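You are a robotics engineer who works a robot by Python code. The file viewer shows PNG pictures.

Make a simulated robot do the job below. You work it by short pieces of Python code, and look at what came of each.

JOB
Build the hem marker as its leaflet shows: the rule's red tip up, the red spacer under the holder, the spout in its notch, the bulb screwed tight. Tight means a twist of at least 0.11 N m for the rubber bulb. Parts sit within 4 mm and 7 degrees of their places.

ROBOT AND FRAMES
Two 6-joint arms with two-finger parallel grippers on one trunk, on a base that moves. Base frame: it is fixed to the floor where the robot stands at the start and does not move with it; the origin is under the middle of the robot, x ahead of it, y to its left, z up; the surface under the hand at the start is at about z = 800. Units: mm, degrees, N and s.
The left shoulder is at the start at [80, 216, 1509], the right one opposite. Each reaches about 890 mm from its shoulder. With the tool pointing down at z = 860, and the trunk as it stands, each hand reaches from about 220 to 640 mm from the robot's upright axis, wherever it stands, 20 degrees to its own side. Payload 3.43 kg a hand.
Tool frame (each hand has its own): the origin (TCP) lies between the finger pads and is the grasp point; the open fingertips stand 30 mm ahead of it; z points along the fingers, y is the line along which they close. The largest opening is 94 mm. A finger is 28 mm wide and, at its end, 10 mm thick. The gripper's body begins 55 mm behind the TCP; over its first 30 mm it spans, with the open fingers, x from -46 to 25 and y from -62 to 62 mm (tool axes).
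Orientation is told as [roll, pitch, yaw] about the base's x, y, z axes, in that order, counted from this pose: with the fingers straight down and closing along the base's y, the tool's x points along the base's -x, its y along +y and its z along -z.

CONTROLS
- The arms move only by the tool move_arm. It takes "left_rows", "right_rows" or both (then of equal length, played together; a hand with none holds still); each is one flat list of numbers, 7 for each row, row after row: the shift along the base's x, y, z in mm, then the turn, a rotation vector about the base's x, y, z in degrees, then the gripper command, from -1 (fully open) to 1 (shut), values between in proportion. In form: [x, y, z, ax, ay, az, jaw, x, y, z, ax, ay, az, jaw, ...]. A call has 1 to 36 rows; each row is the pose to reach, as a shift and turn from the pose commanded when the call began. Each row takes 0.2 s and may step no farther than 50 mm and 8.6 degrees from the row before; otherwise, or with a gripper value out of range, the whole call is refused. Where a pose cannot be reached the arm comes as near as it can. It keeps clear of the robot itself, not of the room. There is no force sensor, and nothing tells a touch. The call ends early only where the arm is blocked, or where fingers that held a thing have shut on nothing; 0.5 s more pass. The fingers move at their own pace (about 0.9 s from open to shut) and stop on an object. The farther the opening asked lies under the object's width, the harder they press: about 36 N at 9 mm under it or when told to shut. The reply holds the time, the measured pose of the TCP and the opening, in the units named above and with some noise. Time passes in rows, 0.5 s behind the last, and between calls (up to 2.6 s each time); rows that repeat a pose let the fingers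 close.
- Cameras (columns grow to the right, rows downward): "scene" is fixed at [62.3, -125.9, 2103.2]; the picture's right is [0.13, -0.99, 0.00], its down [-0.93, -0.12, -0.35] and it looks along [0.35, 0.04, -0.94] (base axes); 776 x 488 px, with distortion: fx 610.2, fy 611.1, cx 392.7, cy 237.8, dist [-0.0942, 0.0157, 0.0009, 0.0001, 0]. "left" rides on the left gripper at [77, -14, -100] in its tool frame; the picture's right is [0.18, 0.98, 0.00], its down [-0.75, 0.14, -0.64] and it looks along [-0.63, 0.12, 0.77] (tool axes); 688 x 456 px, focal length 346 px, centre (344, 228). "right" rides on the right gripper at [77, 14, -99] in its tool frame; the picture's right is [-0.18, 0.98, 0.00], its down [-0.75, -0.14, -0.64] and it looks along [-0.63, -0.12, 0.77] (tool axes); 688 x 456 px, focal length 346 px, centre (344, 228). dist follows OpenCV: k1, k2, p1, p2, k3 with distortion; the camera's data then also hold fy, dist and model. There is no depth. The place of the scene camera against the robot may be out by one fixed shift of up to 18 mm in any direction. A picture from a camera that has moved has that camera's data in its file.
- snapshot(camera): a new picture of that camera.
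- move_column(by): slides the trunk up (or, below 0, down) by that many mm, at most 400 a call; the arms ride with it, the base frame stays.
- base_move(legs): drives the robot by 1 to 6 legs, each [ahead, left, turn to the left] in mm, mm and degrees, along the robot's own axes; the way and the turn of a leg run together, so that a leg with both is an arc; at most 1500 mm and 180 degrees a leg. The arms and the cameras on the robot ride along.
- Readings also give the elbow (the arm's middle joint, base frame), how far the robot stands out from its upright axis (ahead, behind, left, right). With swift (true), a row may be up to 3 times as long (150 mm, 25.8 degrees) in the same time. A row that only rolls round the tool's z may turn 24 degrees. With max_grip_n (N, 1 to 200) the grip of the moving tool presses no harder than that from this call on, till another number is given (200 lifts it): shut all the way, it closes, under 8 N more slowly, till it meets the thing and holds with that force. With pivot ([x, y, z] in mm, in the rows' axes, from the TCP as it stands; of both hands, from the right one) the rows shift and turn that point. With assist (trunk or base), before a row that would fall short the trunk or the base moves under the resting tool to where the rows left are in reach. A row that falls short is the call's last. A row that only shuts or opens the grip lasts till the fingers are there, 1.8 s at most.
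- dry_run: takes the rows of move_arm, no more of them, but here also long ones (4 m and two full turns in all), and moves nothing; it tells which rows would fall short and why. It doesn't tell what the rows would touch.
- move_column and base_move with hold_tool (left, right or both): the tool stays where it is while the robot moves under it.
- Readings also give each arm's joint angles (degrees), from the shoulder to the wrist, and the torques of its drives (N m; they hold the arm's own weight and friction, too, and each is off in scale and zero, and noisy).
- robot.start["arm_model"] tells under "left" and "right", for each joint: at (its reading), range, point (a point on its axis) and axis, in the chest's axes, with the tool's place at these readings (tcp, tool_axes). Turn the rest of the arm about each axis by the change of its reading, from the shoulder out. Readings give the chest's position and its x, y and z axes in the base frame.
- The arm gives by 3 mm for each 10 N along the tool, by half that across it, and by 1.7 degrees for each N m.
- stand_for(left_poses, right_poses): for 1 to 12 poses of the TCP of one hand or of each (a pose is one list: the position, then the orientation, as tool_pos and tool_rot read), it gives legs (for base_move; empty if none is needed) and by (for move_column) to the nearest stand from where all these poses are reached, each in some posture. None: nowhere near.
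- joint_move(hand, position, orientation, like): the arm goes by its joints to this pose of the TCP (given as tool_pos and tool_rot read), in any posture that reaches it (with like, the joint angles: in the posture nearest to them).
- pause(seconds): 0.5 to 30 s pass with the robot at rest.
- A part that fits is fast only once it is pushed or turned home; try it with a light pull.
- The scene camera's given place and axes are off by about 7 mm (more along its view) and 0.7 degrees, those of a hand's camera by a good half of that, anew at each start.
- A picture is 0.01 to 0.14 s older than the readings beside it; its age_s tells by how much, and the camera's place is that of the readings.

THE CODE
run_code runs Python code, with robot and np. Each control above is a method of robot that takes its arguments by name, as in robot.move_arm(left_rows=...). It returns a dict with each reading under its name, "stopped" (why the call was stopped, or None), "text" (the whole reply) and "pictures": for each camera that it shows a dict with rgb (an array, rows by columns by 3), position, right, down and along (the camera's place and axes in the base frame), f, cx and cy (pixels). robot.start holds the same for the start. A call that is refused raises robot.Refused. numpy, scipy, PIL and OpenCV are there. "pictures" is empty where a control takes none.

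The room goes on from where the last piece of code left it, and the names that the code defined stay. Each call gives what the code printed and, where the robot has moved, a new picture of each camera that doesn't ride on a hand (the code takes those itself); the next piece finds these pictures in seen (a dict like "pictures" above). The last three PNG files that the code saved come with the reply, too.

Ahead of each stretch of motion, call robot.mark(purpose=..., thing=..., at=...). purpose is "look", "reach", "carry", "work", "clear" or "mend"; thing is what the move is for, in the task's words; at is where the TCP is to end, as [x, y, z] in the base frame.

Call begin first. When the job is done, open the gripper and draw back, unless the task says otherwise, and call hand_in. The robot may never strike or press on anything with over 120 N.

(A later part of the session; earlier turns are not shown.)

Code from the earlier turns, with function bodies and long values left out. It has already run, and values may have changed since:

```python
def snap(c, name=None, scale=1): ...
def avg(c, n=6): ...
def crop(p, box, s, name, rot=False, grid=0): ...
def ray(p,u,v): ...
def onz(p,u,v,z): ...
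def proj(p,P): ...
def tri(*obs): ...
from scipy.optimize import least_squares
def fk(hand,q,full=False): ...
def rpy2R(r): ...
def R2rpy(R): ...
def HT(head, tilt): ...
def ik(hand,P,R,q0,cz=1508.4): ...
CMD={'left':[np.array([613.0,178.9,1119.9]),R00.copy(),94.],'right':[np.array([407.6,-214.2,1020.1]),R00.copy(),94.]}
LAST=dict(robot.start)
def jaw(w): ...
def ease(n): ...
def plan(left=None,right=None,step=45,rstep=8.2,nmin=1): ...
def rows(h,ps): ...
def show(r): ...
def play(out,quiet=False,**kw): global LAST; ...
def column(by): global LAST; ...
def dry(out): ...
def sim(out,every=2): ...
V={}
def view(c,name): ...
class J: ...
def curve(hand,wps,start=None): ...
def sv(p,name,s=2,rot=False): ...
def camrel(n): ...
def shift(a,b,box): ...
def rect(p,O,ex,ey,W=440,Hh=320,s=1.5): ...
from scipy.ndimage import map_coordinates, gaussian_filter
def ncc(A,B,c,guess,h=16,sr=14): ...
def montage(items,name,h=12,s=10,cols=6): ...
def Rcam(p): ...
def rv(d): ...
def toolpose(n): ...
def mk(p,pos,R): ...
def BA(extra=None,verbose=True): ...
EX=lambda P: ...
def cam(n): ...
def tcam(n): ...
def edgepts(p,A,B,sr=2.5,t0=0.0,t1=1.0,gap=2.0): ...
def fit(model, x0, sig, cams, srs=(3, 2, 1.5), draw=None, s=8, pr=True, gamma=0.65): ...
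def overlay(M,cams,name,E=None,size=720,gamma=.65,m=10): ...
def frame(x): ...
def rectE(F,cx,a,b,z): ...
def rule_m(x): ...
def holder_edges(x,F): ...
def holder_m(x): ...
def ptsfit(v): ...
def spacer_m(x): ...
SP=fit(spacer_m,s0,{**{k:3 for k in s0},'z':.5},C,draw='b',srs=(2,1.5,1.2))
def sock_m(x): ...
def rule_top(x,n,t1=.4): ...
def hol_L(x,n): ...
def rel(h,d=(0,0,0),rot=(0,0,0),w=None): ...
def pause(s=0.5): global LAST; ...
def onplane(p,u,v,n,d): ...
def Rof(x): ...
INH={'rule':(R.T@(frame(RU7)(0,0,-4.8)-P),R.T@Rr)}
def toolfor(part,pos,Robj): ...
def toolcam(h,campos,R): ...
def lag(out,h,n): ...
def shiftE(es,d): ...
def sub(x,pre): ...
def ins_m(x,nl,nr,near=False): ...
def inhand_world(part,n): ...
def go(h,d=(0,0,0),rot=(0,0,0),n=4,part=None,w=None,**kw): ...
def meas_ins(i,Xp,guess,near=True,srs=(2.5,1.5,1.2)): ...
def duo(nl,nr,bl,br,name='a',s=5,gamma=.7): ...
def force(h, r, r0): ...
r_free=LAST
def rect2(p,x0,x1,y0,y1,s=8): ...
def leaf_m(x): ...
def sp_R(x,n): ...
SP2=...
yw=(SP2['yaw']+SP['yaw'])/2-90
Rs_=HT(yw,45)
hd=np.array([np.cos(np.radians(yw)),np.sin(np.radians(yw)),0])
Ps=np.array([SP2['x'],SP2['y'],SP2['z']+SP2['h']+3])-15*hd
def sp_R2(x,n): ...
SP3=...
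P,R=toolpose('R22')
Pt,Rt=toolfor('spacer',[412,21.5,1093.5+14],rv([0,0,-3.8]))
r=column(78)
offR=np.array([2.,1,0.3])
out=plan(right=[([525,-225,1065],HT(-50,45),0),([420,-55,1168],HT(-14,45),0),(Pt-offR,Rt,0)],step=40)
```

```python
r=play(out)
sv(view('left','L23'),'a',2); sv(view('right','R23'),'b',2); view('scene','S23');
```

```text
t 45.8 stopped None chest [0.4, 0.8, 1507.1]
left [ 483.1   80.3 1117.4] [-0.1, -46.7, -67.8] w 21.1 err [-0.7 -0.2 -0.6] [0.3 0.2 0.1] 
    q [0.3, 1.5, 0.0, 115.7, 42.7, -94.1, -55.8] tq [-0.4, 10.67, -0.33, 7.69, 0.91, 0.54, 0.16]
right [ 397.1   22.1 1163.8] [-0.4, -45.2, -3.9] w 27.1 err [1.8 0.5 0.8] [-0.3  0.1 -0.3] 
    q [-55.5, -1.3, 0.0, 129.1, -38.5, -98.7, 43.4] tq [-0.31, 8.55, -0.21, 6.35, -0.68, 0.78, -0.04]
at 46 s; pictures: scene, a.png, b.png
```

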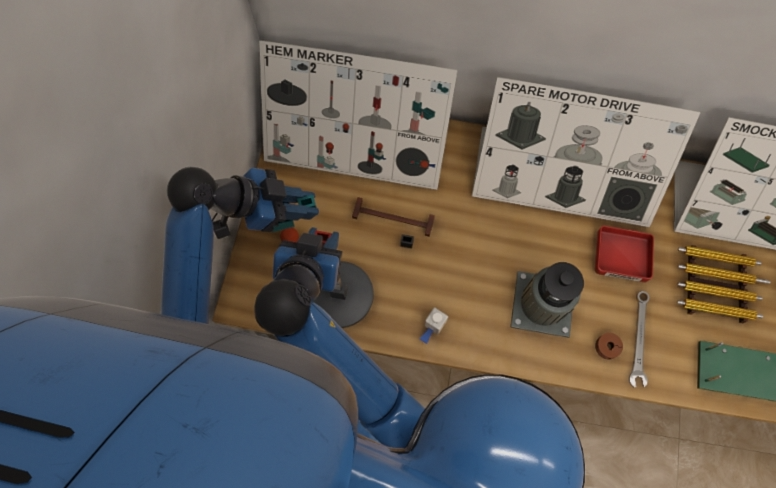

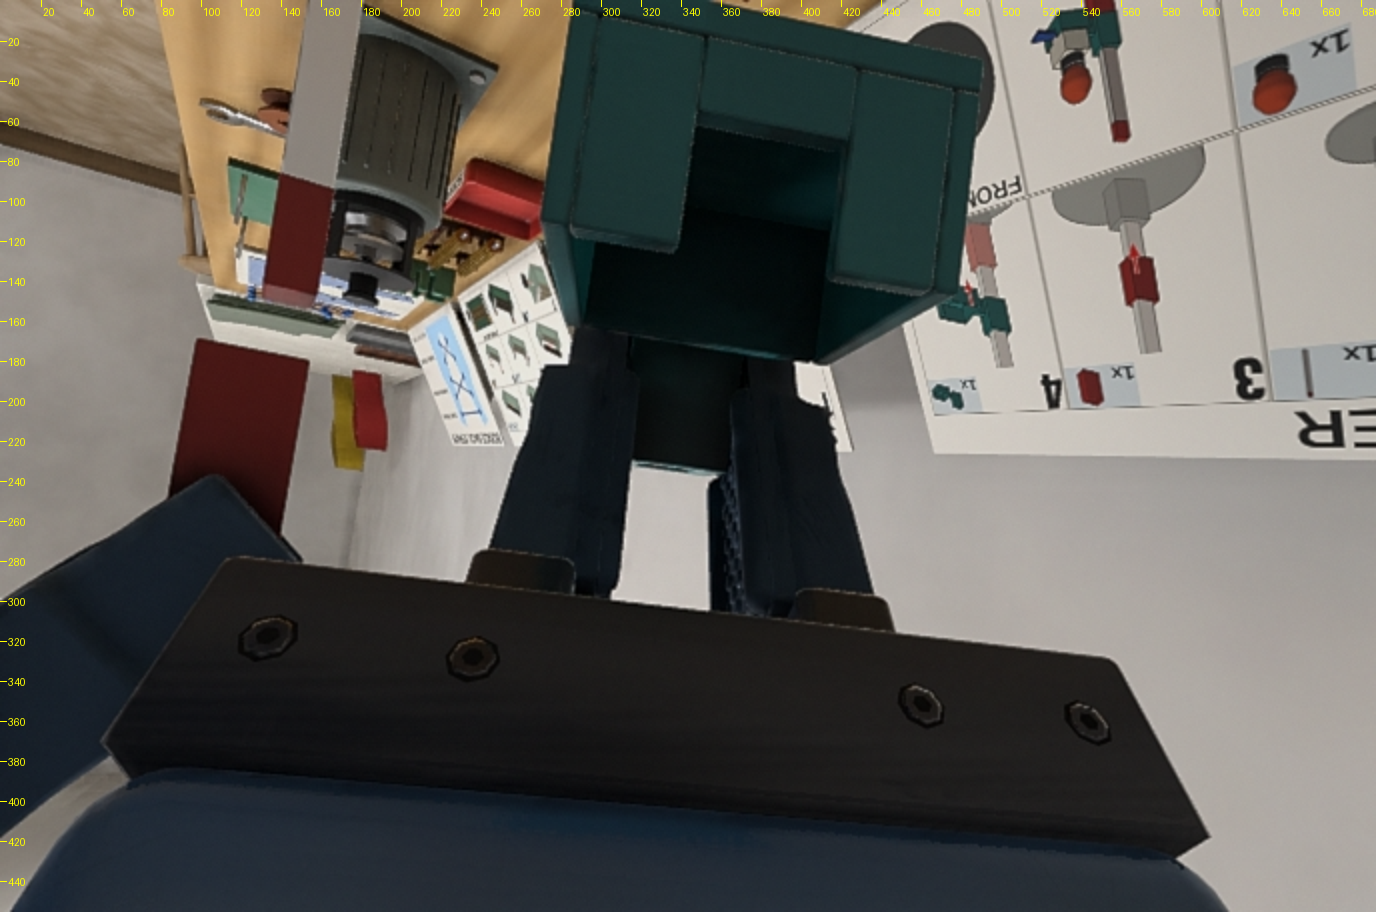

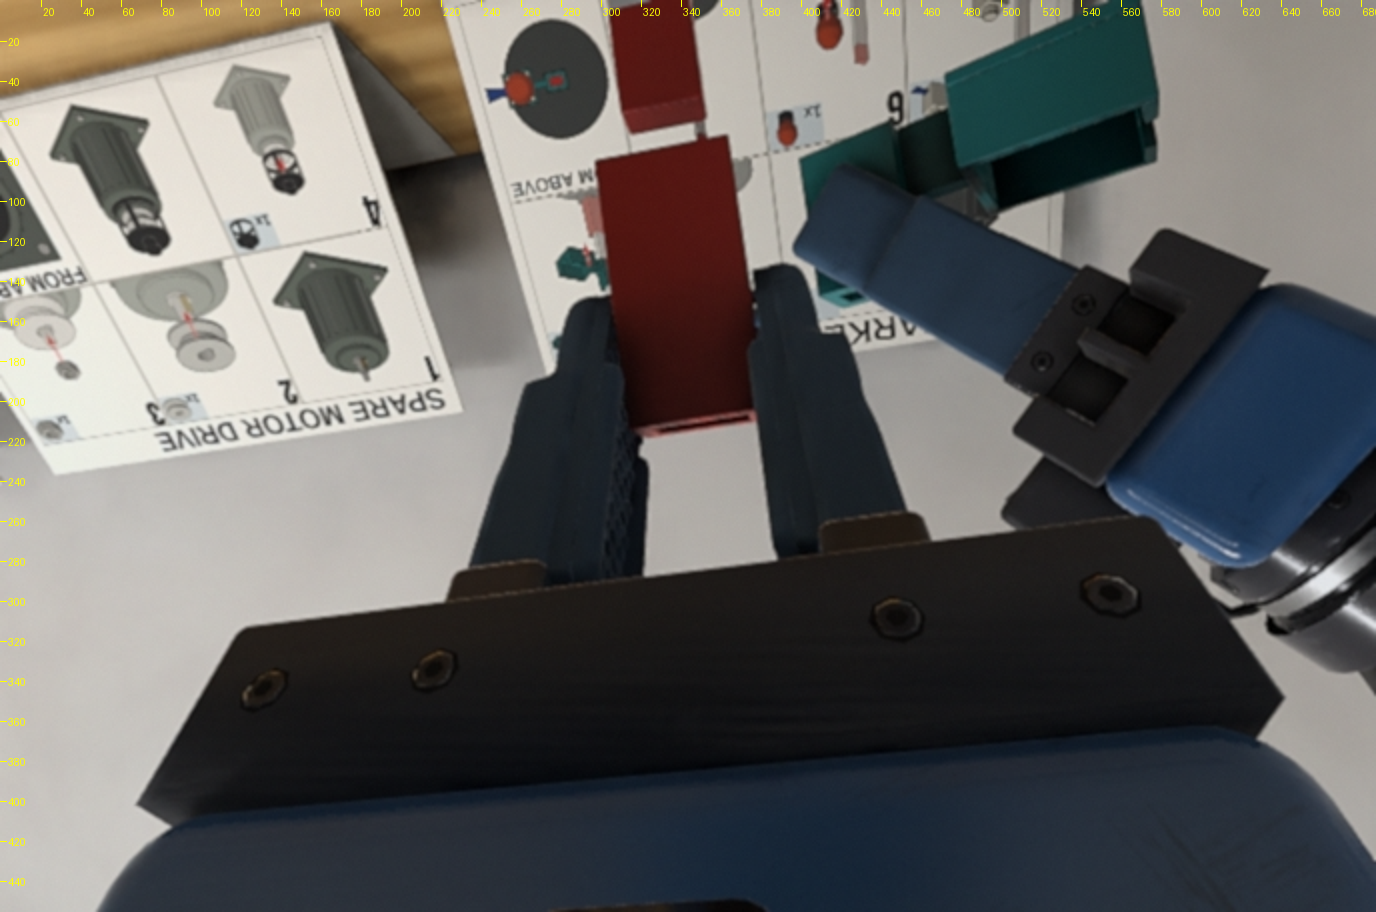

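```python
def coarse(model,x0,sig,cams,rng=10):
    ks=[k for k in x0 if sig.get(k,0)>0]; M=model(x0); T={}
    for n,es in M.items():
        p=cams[n]; f=gaussian_filter(np.sqrt(p['rgb'].astype(float)+4),(0.8,0.8,0)); gy,gx=np.gradient(f,axis=(0,1)); pts=[];nr=[]
        for e in es:
            t0,t1=e[2:4] if len(e)>2 else (0,1); a,b=proj(p,[e[0]+(e[1]-e[0])*t0,e[0]+(e[1]-e[0])*t1]); L=np.linalg.norm(b-a); d=(b-a)/L
            for t in np.linspace(.1,.9,int(min(12,max(2,L/4)))): pts.append(a+(b-a)*t); nr.append([-d[1],d[0]])
        pts=np.array(pts); nr=np.array(nr); o=np.arange(-rng,rng+.1,.5); du,dv=np.meshgrid(o,o)
        U=pts[:,0]+du[...,None]; W=pts[:,1]+dv[...,None]
        g=np.sqrt(sum((map_coordinates(gx[...,c],[W,U],order=1)*nr[:,0]+map_coordinates(gy[...,c],[W,U],order=1)*nr[:,1])**2 for c in range(3)))
        sc=np.sqrt(g).mean(-1); i=np.unravel_index(sc.argmax(),sc.shape); sh=np.array([du[i],dv[i]])
        T[n]=proj(p,[q for e in es for q in e[:2]]).mean(0)+sh
    def f(v):
        y=dict(x0); y.update(zip(ks,v))
        return np.concatenate([(proj(cams[n],[q for e in es for q in e[:2]]).mean(0)-T[n])/.4 for n,es in model(y).items()]+[[(y[k]-x0[k])/sig[k] for k in ks]])
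    return {**x0,**dict(zip(ks,least_squares(f,[x0[k] for k in ks]).x))}
def sl_m(x,nl,nr,near):
    r_=sub(x,'r_'); s=sub(x,'s_'); F=frame(r_); top=rectE(F,0,r_['t'],r_['w'],0); lo=rectE(F,0,r_['t'],r_['w'],-22.7); lo2=rectE(F,0,r_['t'],r_['w'],-55)
    G=frame(dict(s,x=s['x']+r_['x'],y=s['y']+r_['y'],z=s['z']+r_['z'])); b=rectE(G,0,s['b'],s['a'],0); u=rectE(G,0,s['b'],s['a'],25); tp=rectE(G,0,s['b'],s['a'],54.1)
    d=np.array([x['dx'],x['dy'],x['dz']])
    return {nl+':r':shiftE([(top[i][0],lo[i][0],.15,1) for i in (2,3)]+[(lo[i][0],lo2[i][0]) for i in (2,3)]+[lo[2]]+([] if near else [top[2]]),d),
            nl+':s':shiftE([b[2]]+[(b[i][0],u[i][0]) for i in (2,3)],d),
            nr+':r':[(top[i][0],lo[i][0],.25,1) for i in (0,3)]+[(lo[i][0],lo2[i][0]) for i in (0,3)]+[lo[3]]+([] if near else [top[1],top[3]]),
            nr+':s':[b[3],(*tp[3],.15,.85)]+[(b[i][0],u[i][0]) for i in (0,3)]}
def meas_sl(i,Xp,near,free=()):
    nl,nr=f'L{i}',f'R{i}'; view('left',nl); view('right',nr); w=inhand_world('spacer',nr)
    x0=dict(Xp,s_x=w['x']-Xp['r_x'],s_y=w['y']-Xp['r_y'],s_z=w['z']-Xp['r_z'],s_rx=w['rx'],s_ry=w['ry'],s_yaw=w['yaw'])
    cs={n+t:cam(n) for n in (nl,nr) for t in (':r',':s')}; m=lambda x:sl_m(x,nl,nr,near)
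    sg={k:3 for k in ('r_x','r_y','r_z','s_x','s_y','s_z')}; sg.update(dx=1,dy=1,dz=1)
    x1=coarse(m,x0,sg,cs); sg.update(r_rx=.7,r_ry=.7,s_rx=.2,s_ry=.2,s_yaw=.2,r_yaw=.3 if near else 2); sg.update({k:.4 for k in free})
    return fit(m,x1,sg,cs,srs=(2,1.5,1.2),draw='a')
Y0=dict(r_x=412,r_y=21.5,r_z=1093.5,r_rx=0,r_ry=0,r_yaw=-3.8,r_t=9.9,r_w=17.8,s_a=26.9,s_b=18.9,dx=0,dy=0,dz=0)
Y23=meas_sl(23,Y0,False,('r_t','r_w','s_a','s_b'))
```

```text
r_x=415.99±0.24 r_y=21.39±0.11 r_z=1093.75±0.16 r_rx=0.95±0.44 r_ry=0.73±0.10 r_yaw=-3.11±0.87 r_t=9.95±0.07 r_w=17.73±0.12 s_a=26.85±0.09 s_b=18.95±0.10 dx=-1.28±0.24 dy=0.16±0.60 dz=0.15±0.14 s_x=-4.29±0.16 s_y=-0.11±0.12 s_z=14.36±0.13 s_rx=-0.43±0.20 s_ry=0.09±0.15 s_yaw=-3.92±0.30 | rms 0.49
at 46 s; pictures: a.png
```

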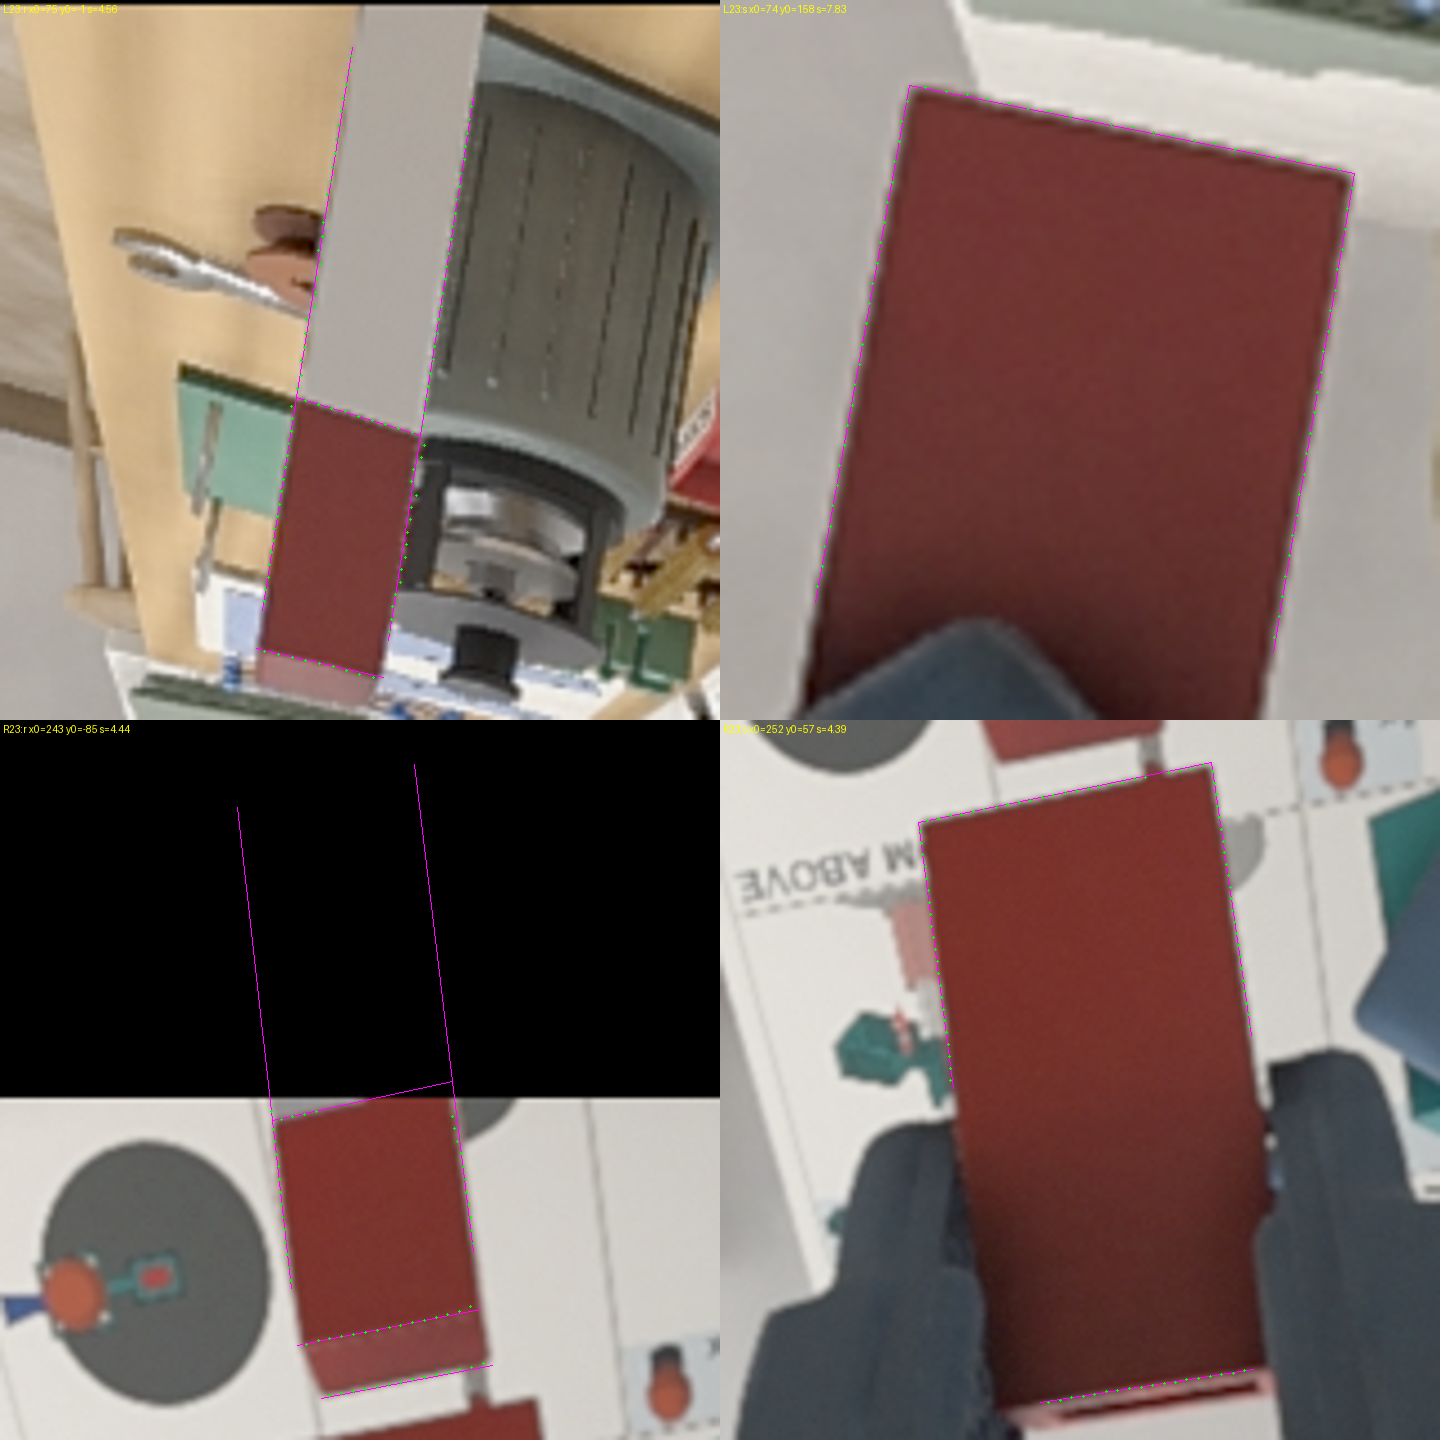

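```python
r=go('right',(4.0,0.0,-12.2),(0.35,0.4,0.4),n=5,part='spacer')
Y24=meas_sl(24,Y23,True)
```

```text
t 47.1 stopped None chest [0.4, 0.6, 1507.1]
left [ 483.    80.2 1117.5] [-0.1, -46.7, -67.8] w 21.1 err [-0.8 -0.3 -0.5] [0.3 0.2 0.1] 
    q [0.3, 1.5, 0.0, 115.7, 42.7, -94.1, -55.8] tq [-0.56, 10.52, -0.38, 7.65, 0.89, 0.59, 0.19]
right [ 401.5   21.5 1151.4] [0.1, -45.0, -3.7] w 27.1 err [1.8 0.3 0.5] [-0.3 -0.1 -0.1] 
    q [-54.3, -2.2, 0.0, 127.6, -37.0, -95.8, 44.2] tq [0.54, 8.96, -0.33, 6.41, -0.59, 0.82, -0.05]
r_x=414.30±0.17 r_y=20.98±0.09 r_z=1093.67±0.13 r_rx=0.41±0.26 r_ry=0.84±0.10 r_yaw=-3.18±0.30 dx=0.40±0.18 dy=0.73±0.42 dz=0.30±0.14 s_x=0.90±0.09 s_y=0.04±0.10 s_z=1.83±0.08 s_rx=0.10±0.17 s_ry=0.22±0.15 s_yaw=-3.50±0.19 | rms 0.56
at 47 s; pictures: scene, a.png
```

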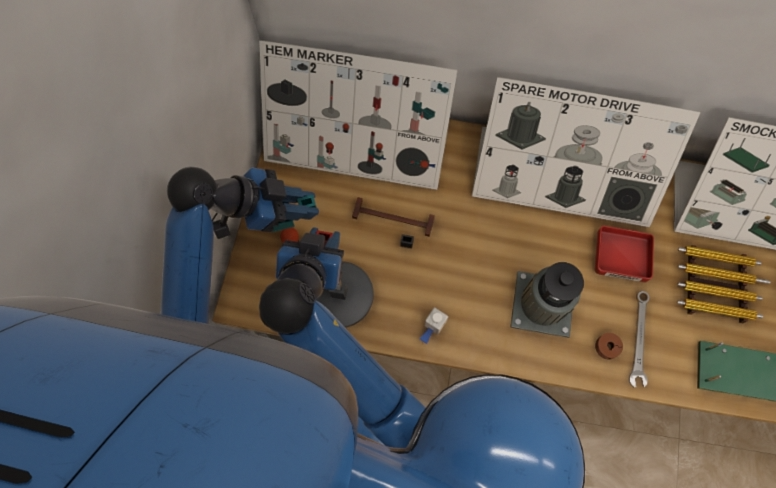

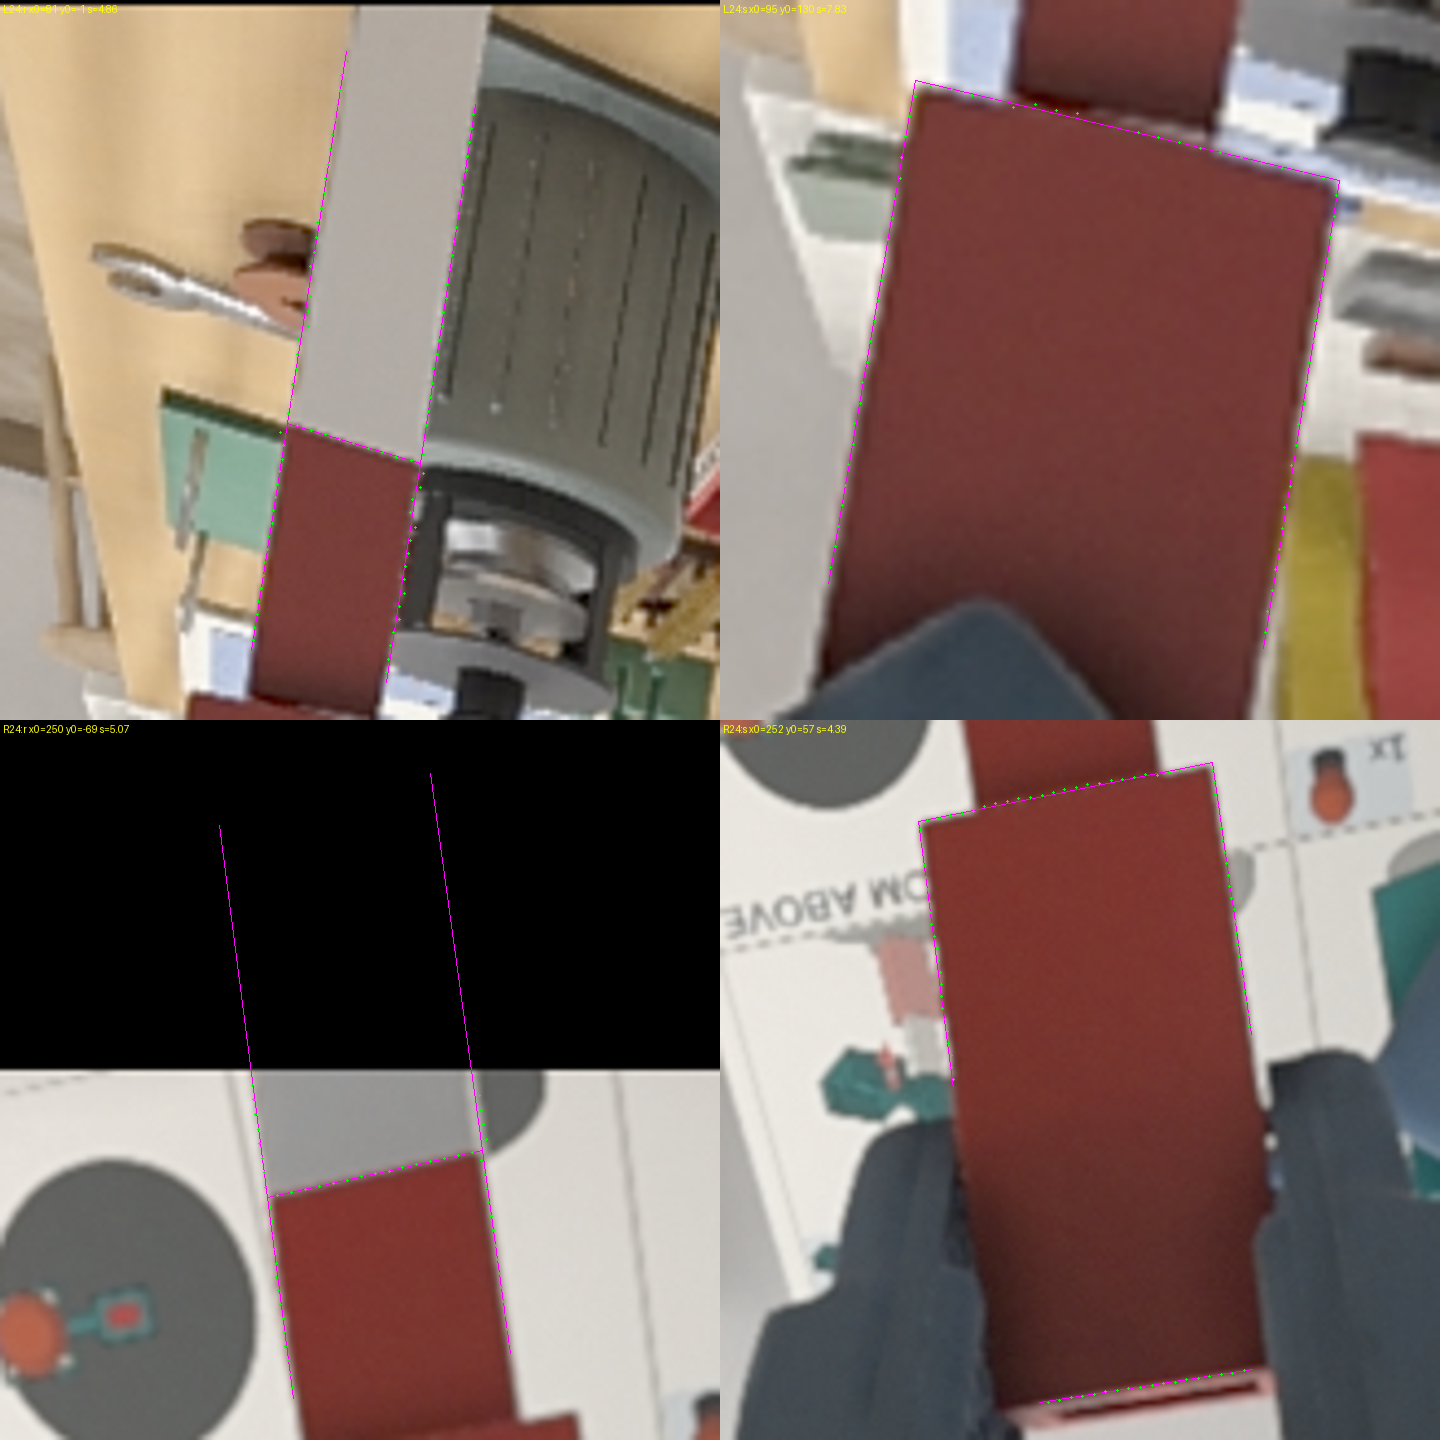

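```python
r_free=LAST
r=play({'right':[rel('right',d) for d in [(-0.55,0.1,-0.3),(-0.6,0.1,-1.2),(-0.6,0.1,-2.2),(-0.6,0.1,-3.4),(-0.6,0.1,-4.8)]]})
print(force('right',r,r_free))
Y25=meas_sl(25,Y24,True)
```

```text
t 48.4 stopped None chest [0.3, 0.6, 1507.1]
left [ 483.    80.2 1117.5] [-0.1, -46.7, -67.8] w 21.1 err [-0.8 -0.3 -0.5] [0.3 0.2 0.1] 
    q [0.3, 1.5, 0.0, 115.7, 42.7, -94.1, -55.8] tq [-0.47, 10.62, -0.25, 7.86, 0.92, 0.54, 0.18]
right [ 402.    22.3 1147.8] [0.3, -45.1, -3.9] w 27.1 err [2.9 1.  1.7] [-0.1 -0.2 -0.2] 
    q [-54.4, -2.6, 0.0, 127.1, -37.0, -95.1, 44.7] tq [-0.34, 8.71, -0.29, 6.86, -0.69, 0.66, -0.12]
[ 2.2  0.7 -1.6]
r_x=415.44±0.18 r_y=21.32±0.09 r_z=1094.25±0.12 r_rx=0.46±0.22 r_ry=0.93±0.11 r_yaw=-3.29±0.32 dx=-0.41±0.18 dy=0.53±0.43 dz=-0.25±0.15 s_x=0.53±0.10 s_y=0.21±0.10 s_z=-2.59±0.08 s_rx=0.15±0.19 s_ry=0.15±0.16 s_yaw=-3.49±0.24 | rms 0.57
at 48 s; pictures: scene, a.png
```

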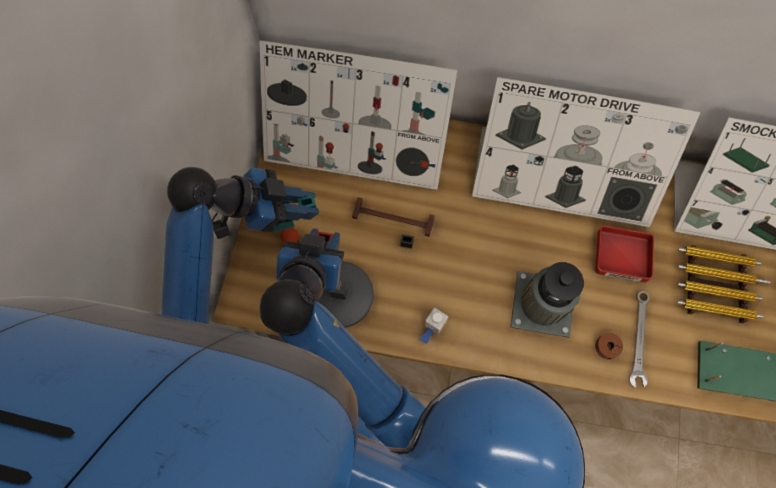

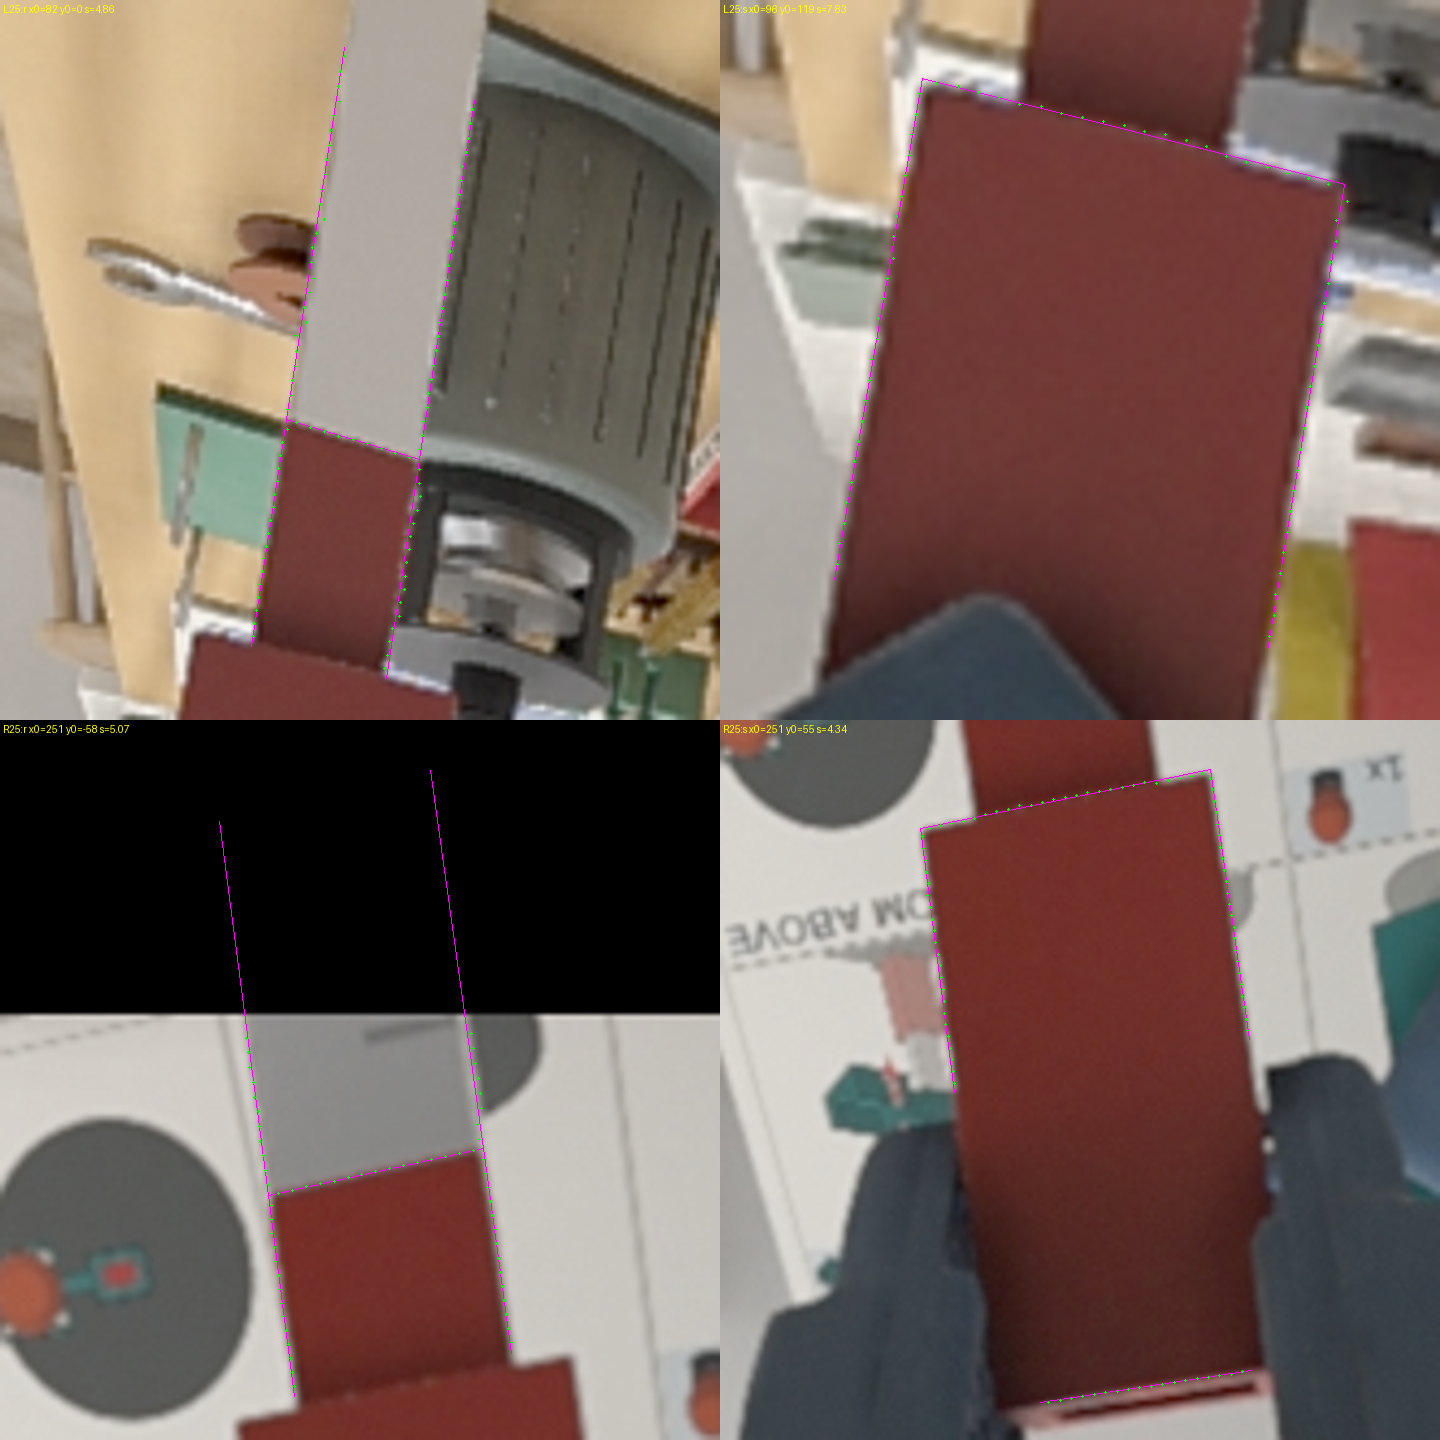

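```python
robot.mark(purpose='carry',thing='red spacer',at=[397,22,917])
r=play(plan(right=[rel('right',(-2.6,0.2,-60)),rel('right',(-3.9,0.3,-227.5))],step=22))
print(force('right',r,r_free)); view('right','R26'); print(inhand_world('spacer','R26')); sv(V['R26'],'b',1.5,rot=True); sv(view('left','L26'),'a',1.5,rot=True)
```

```text
t 51.3 stopped None chest [0.1, 0.4, 1507.1]
left [ 482.8   80.  1117.6] [0.0, -46.7, -67.8] w 21.1 err [-1.  -0.5 -0.4] [0.3 0.1 0.2] 
    q [0.3, 1.5, 0.0, 115.7, 42.7, -94.1, -55.8] tq [-0.44, 10.76, -0.56, 7.64, 0.92, 0.57, 0.13]
right [398.8  22.2 918.6] [0.3, -45.0, -3.8] w 27.1 err [ 3.6  0.6 -0. ] [-0.1 -0.1 -0.1] 
    q [-54.9, -7.0, 0.0, 89.5, -42.7, -62.5, 72.2] tq [0.01, 8.45, -0.14, 6.87, -1.09, 0.47, -0.01]
[ 1.7  2.4 -3.8]
{'x': np.float64(413.19116490490893), 'y': np.float64(22.436519824366677), 'z': np.float64(862.1053594734675), 'rx': np.float64(0.2800830538269963), 'ry': np.float64(0.24445191213761158), 'yaw': np.float64(-3.4867956555919344)}
at 51 s; pictures: scene, b.png, a.png
```

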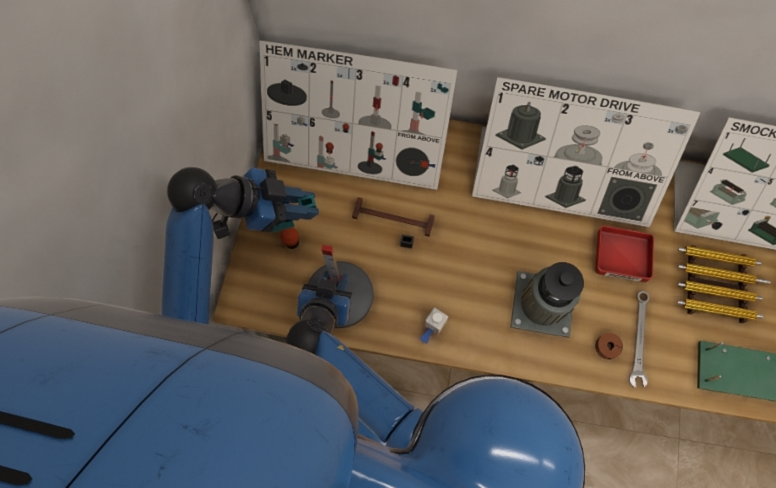

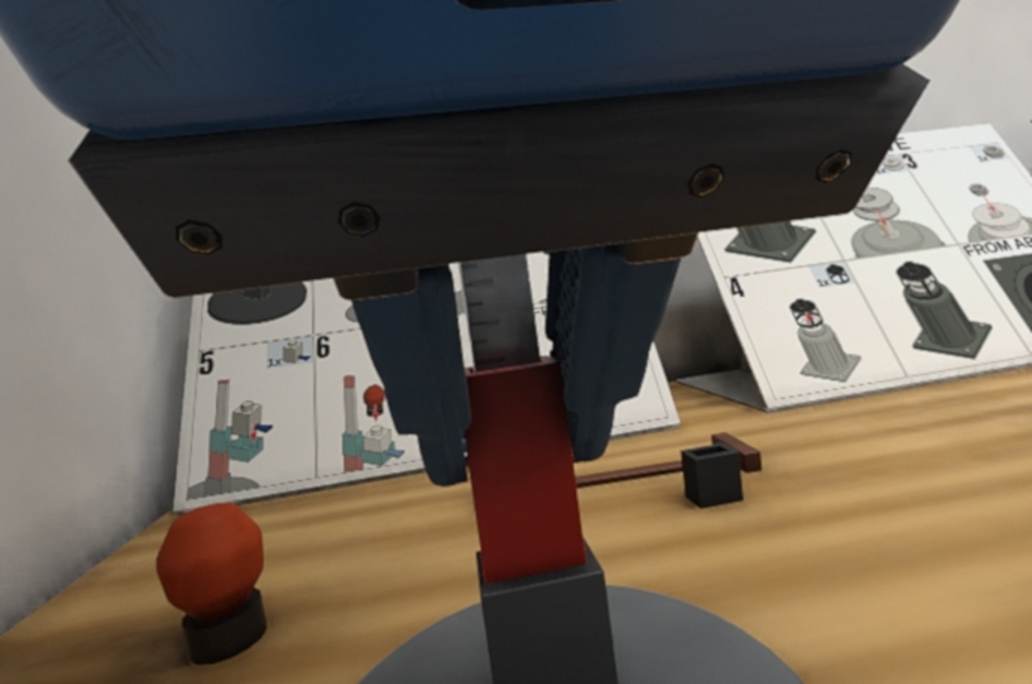

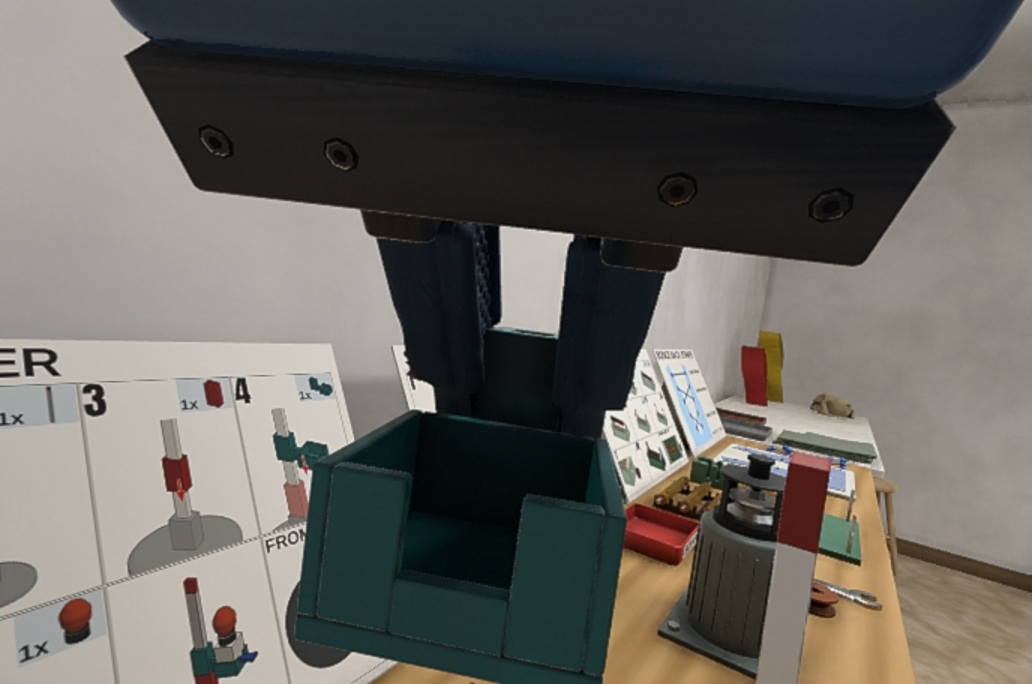

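```python
print('neck top',tri((cam('R1'),573.3,86.5),(cam('R8'),661,66),(cam('R0'),363.5,11.5)))
def circE(F,r,z,a0,a1,n=8):
    a=np.radians(np.linspace(a0,a1,n+1)); k=r/(1-(a[1]-a[0])**2/12); return [(F(k*np.cos(a[i]),k*np.sin(a[i]),z),F(k*np.cos(a[i+1]),k*np.sin(a[i+1]),z)) for i in range(n)]
def jar_m(x):
    F=frame(x); top=rectE(F,0,x['j'],x['j'],x['h']); bot=rectE(F,0,x['j'],x['j'],0); v=lambda i,t1=.93:(bot[i][0],top[i][0],.07,t1); T=lambda e:(*e,.08,.92)
    nk=lambda a0,a1,n:circE(F,x['r'],x['H'],a0,a1,n)
    return {'R0':[T(e) for e in top[:3]]+nk(-120,120,6),'R1':[T(top[0]),T(top[3]),T(bot[2]),T(bot[1])]+nk(-20,130,3),
            'R8':shiftE([T(top[0]),T(bot[2]),T(bot[1])]+nk(-40,130,4),np.array([x['ax'],x['ay'],0])),
            'L9':shiftE([(*bot[2],.1,.9),v(0)],np.array([x['bx'],0,x['bz']])),'L10':shiftE([v(0),(*top[3],.1,.9),(*top[2],.25,.9)]+nk(-110,-20,2),np.array([x['bx'],0,x['bz']])),'S9':[T(top[0]),T(top[1]),T(bot[2])]}
j0=dict(x=369,y=-197.5,z=800,yaw=-25,j=37,h=50,r=11,H=60,ax=0,ay=0,bx=0,bz=0)
cs={n:cam(n) for n in jar_m(j0)}
JA=fit(jar_m,j0,{**{k:3 for k in j0},'z':.3,'ax':1,'ay':1,'bx':1,'bz':1},cs,srs=(4,3,2,1.5),draw='a')
crop(cam('R26'),(490,0,610,130),7,'b',grid=10)
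```

```text
neck top (array([ 372.5, -194.7,  858. ]), [0.6, 0.4, 0.7])
x=369.35±0.09 y=-195.99±0.07 z=799.87±0.24 yaw=-26.71±0.36 j=38.93±0.15 h=52.14±0.28 r=12.89±0.09 H=60.61±0.21 ax=-0.26±0.23 ay=0.38±0.16 bx=0.39±0.25 bz=-0.64±0.26 | rms 1.64
at 51 s; pictures: b.png
```

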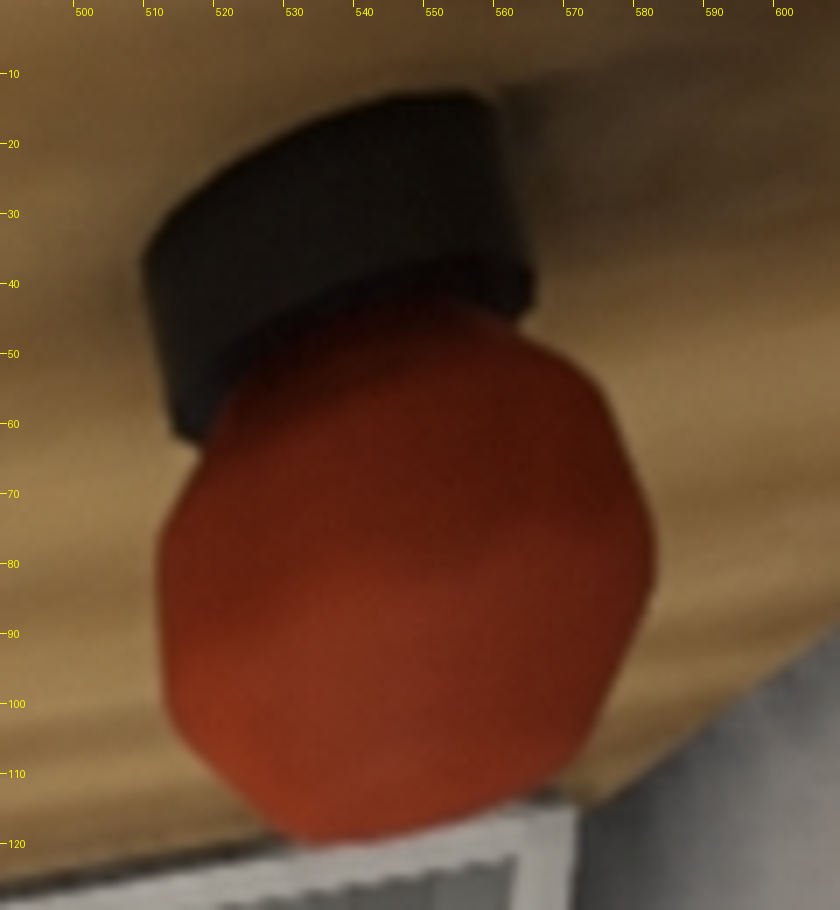

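```python
def hv(a): return np.array([np.cos(np.radians(a)),np.sin(np.radians(a)),0])
for z in (1020,980): print(ik('right',np.array([416.5,88,z]),HT(-93.8,28),LAST['right_joint angles'],1507))
print(ik('left',np.array([416,35,1150.]),HT(-93.8,47),LAST['left_joint angles'],1507))
robot.mark(purpose='clear',thing='red spacer',at=[358,24,945])
d0=np.array([-0.6,0,-1.2])
r=play({'right':[rel('right',d0),rel('right',d0,w=62)]},quiet=True)
Rj=HT(-26,28); Pj=np.array([370.5,-195.5,861])-13*hv(-26); offR=np.array([2.5,1,0.5])
robot.mark(purpose='reach',thing='chalk jar with spout',at=[float(v) for v in Pj.round()])
out=plan(right=[rel('right',(-38,1,22)),([338,-70,950],HT(-12,38),62),(Pj-offR-42*Rj[:,2],Rj,62)],step=32); dry(out)
print([p.round().tolist() for p,R,w in out['right']])
r=play(out)
sv(view('right','R27'),'b',2); view('scene','S27'); view('left','L27');
```

```text
(array([ -49.5,   29. ,    0. ,   65.4,  -18.6, -115. ,  138.2]), np.float64(9.743503080132808))
(array([ -49.4,   29.5,    0. ,   58.4,  -17.4, -110. ,  140.5]), np.float64(3.007603837142064e-12))
(array([  -5.1,    3.7,    0. ,  119.3,   51.5, -111. ,  -63.9]), np.float64(2.6531137603951293e-13))
every row is in reach
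[[385.0, 22.0, 923.0], [364.0, 23.0, 935.0], [353.0, 20.0, 942.0], [346.0, -0.0, 946.0], [341.0, -31.0, 949.0], [338.0, -62.0, 950.0], [338.0, -87.0, 949.0], [338.0, -110.0, 943.0], [338.0, -133.0, 932.0], [338.0, -156.0, 918.0], [338.0, -174.0, 904.0], [339.0, -182.0, 898.0]]
t 55.2 stopped None chest [0.0, 0.4, 1507.1]
left [ 482.8   80.  1117.6] [0.0, -46.7, -67.8] w 21.1 err [-1.  -0.5 -0.4] [0.3 0.1 0.2] 
    q [0.3, 1.5, 0.0, 115.7, 42.6, -94.1, -55.8] tq [-0.43, 10.66, -0.54, 7.89, 0.91, 0.58, 0.17]
right [ 339.6 -181.1  896.6] [0.2, -27.8, -26.1] w 62.0 err [ 1.   1.1 -1. ] [ 0.2  0.1 -0. ] 
    q [-23.4, -24.8, 0.0, 106.3, -23.1, -64.3, 56.4] tq [-0.58, 1.48, -0.25, 6.73, -0.47, 0.26, -0.03]
at 55 s; pictures: scene, b.png
```

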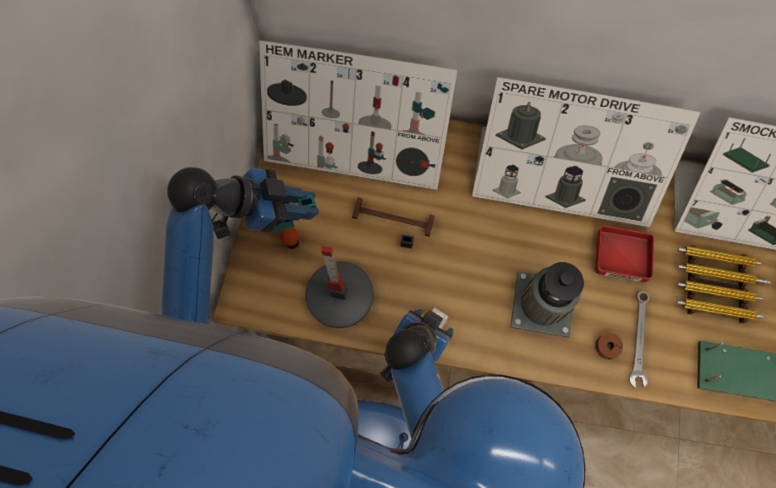

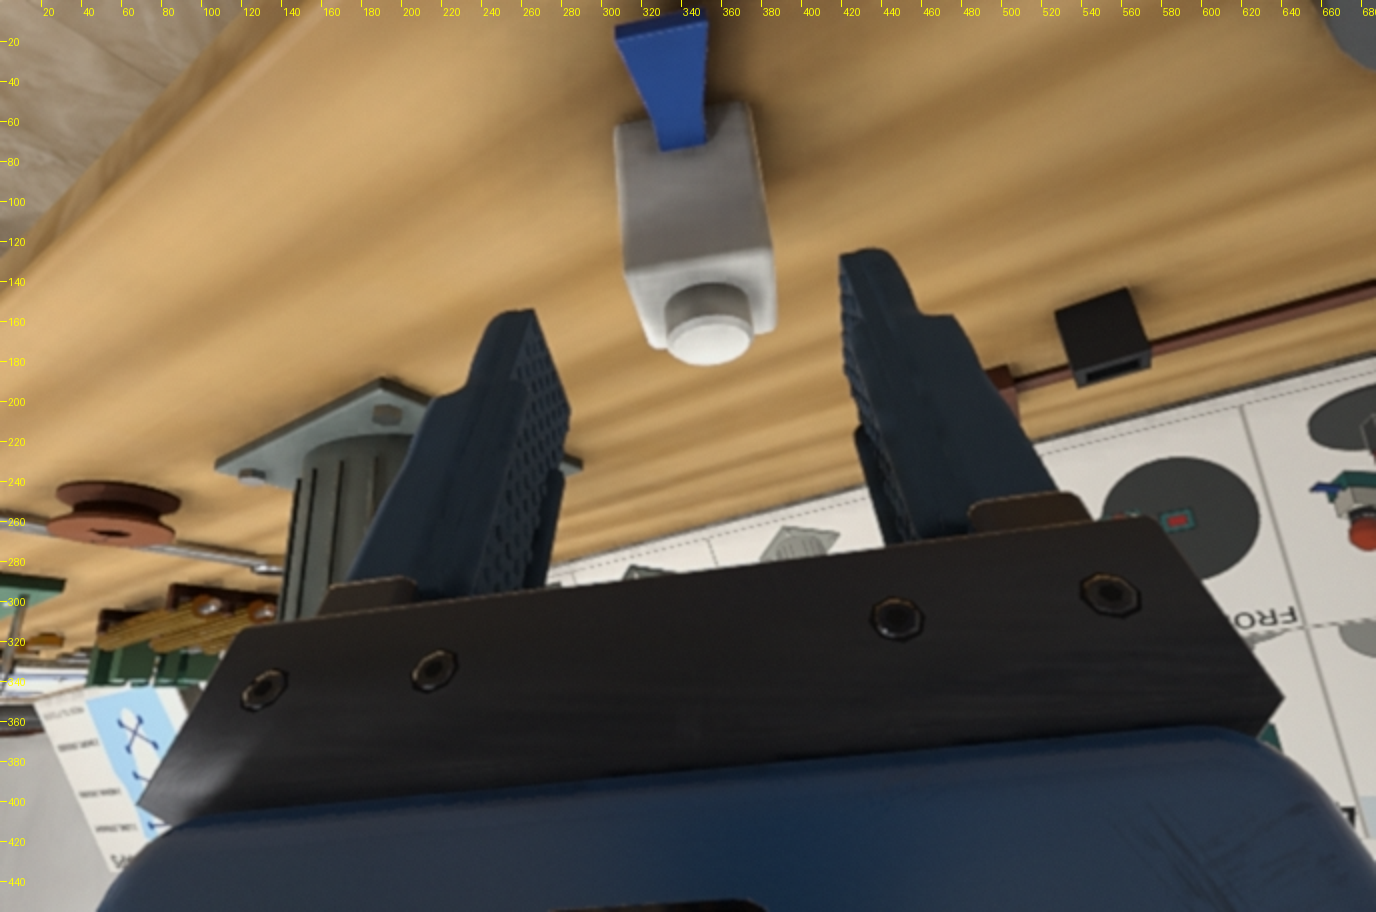

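```python
for t in (28,24,20,16,12,8):
    print(t,[ik('right',np.array([416.5,87,z]),HT(-93.8,t),LAST['right_joint angles'],1507)[0][5].round(1) for z in (1025,1015,1005,980)])
def jar_R(x,n):
    F=frame(x); top=rectE(F,0,x['j'],x['j'],x['h']); bot=rectE(F,0,x['j'],x['j'],0); v=lambda i,t1=.93:(bot[i][0],top[i][0],.07,t1)
    return {n:[(*top[0],.1,.9),(*top[2],.1,.9),(*top[3],.1,.9),v(0),v(3),(*bot[3],.05,.3),(*bot[3],.75,.95)]+circE(F,x['r'],x['H']-.4,-60,60,4)+circE(F,x['r'],x['h'],110,250,4)]}
JB=fit(lambda x:jar_R(x,'R27'),dict(x=370.5,y=-195.5,z=800,yaw=-26,j=37,h=50,r=10.8,H=59),dict(x=2,y=2,z=.5,yaw=3,j=2,h=2,r=1,H=2),{'R27':cam('R27')},srs=(4,3,2,1.5),draw='a')
def spout_m(x):
    F=frame(x); P=lambda a,w,z:F(-a,w,z); r,t=18.5,x['L']
    a=(P(r,-x['w0']/2,x['z1']),P(t,-x['w1']/2,x['z1'])); b=(P(r,x['w0']/2,x['z1']),P(t,x['w1']/2,x['z1'])); 
    bl=(P(r,x['w0']/2,x['z0']),P(t,x['w1']/2,x['z0'])); e0=(P(t,-x['w1']/2,x['z0']),P(t,x['w1']/2,x['z0']))
    return {'R27':[a,b,e0,(a[0],b[0])],'R1':[(a[1],b[1]),(*a,.6,1),(*bl,.3,1)],'L9':[a,bl,(a[1],b[1])]}
SPT=fit(spout_m,dict(JB,L=52,w0=12,w1=20,z0=12,z1=16),dict(yaw=3,L=3,w0=2,w1=2,z0=3,z1=3),{n:cam(n) for n in ('R27','R1','L9')},srs=(7,4,2,1.5),draw='b')
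```

```text
Traceback (most recent call last):
  File "code51", line 6
    return {n:[(*top[0],.1,.9),(*top[2],.1,.9),(*top[3],.1,.9),v(0),v(3),(*bot[3],.05,.3),(*bot[3],.75,.95)]+circE(F,x['r'],x['H']-.4,-60,60,4)+circE(F,x['r'],x['h'],110,250,4)]}
                                                                                                                                                                                ^
SyntaxError: closing parenthesis ']' does not match opening parenthesis '{'
at 55 s; pictures: none, as the robot has not moved
```

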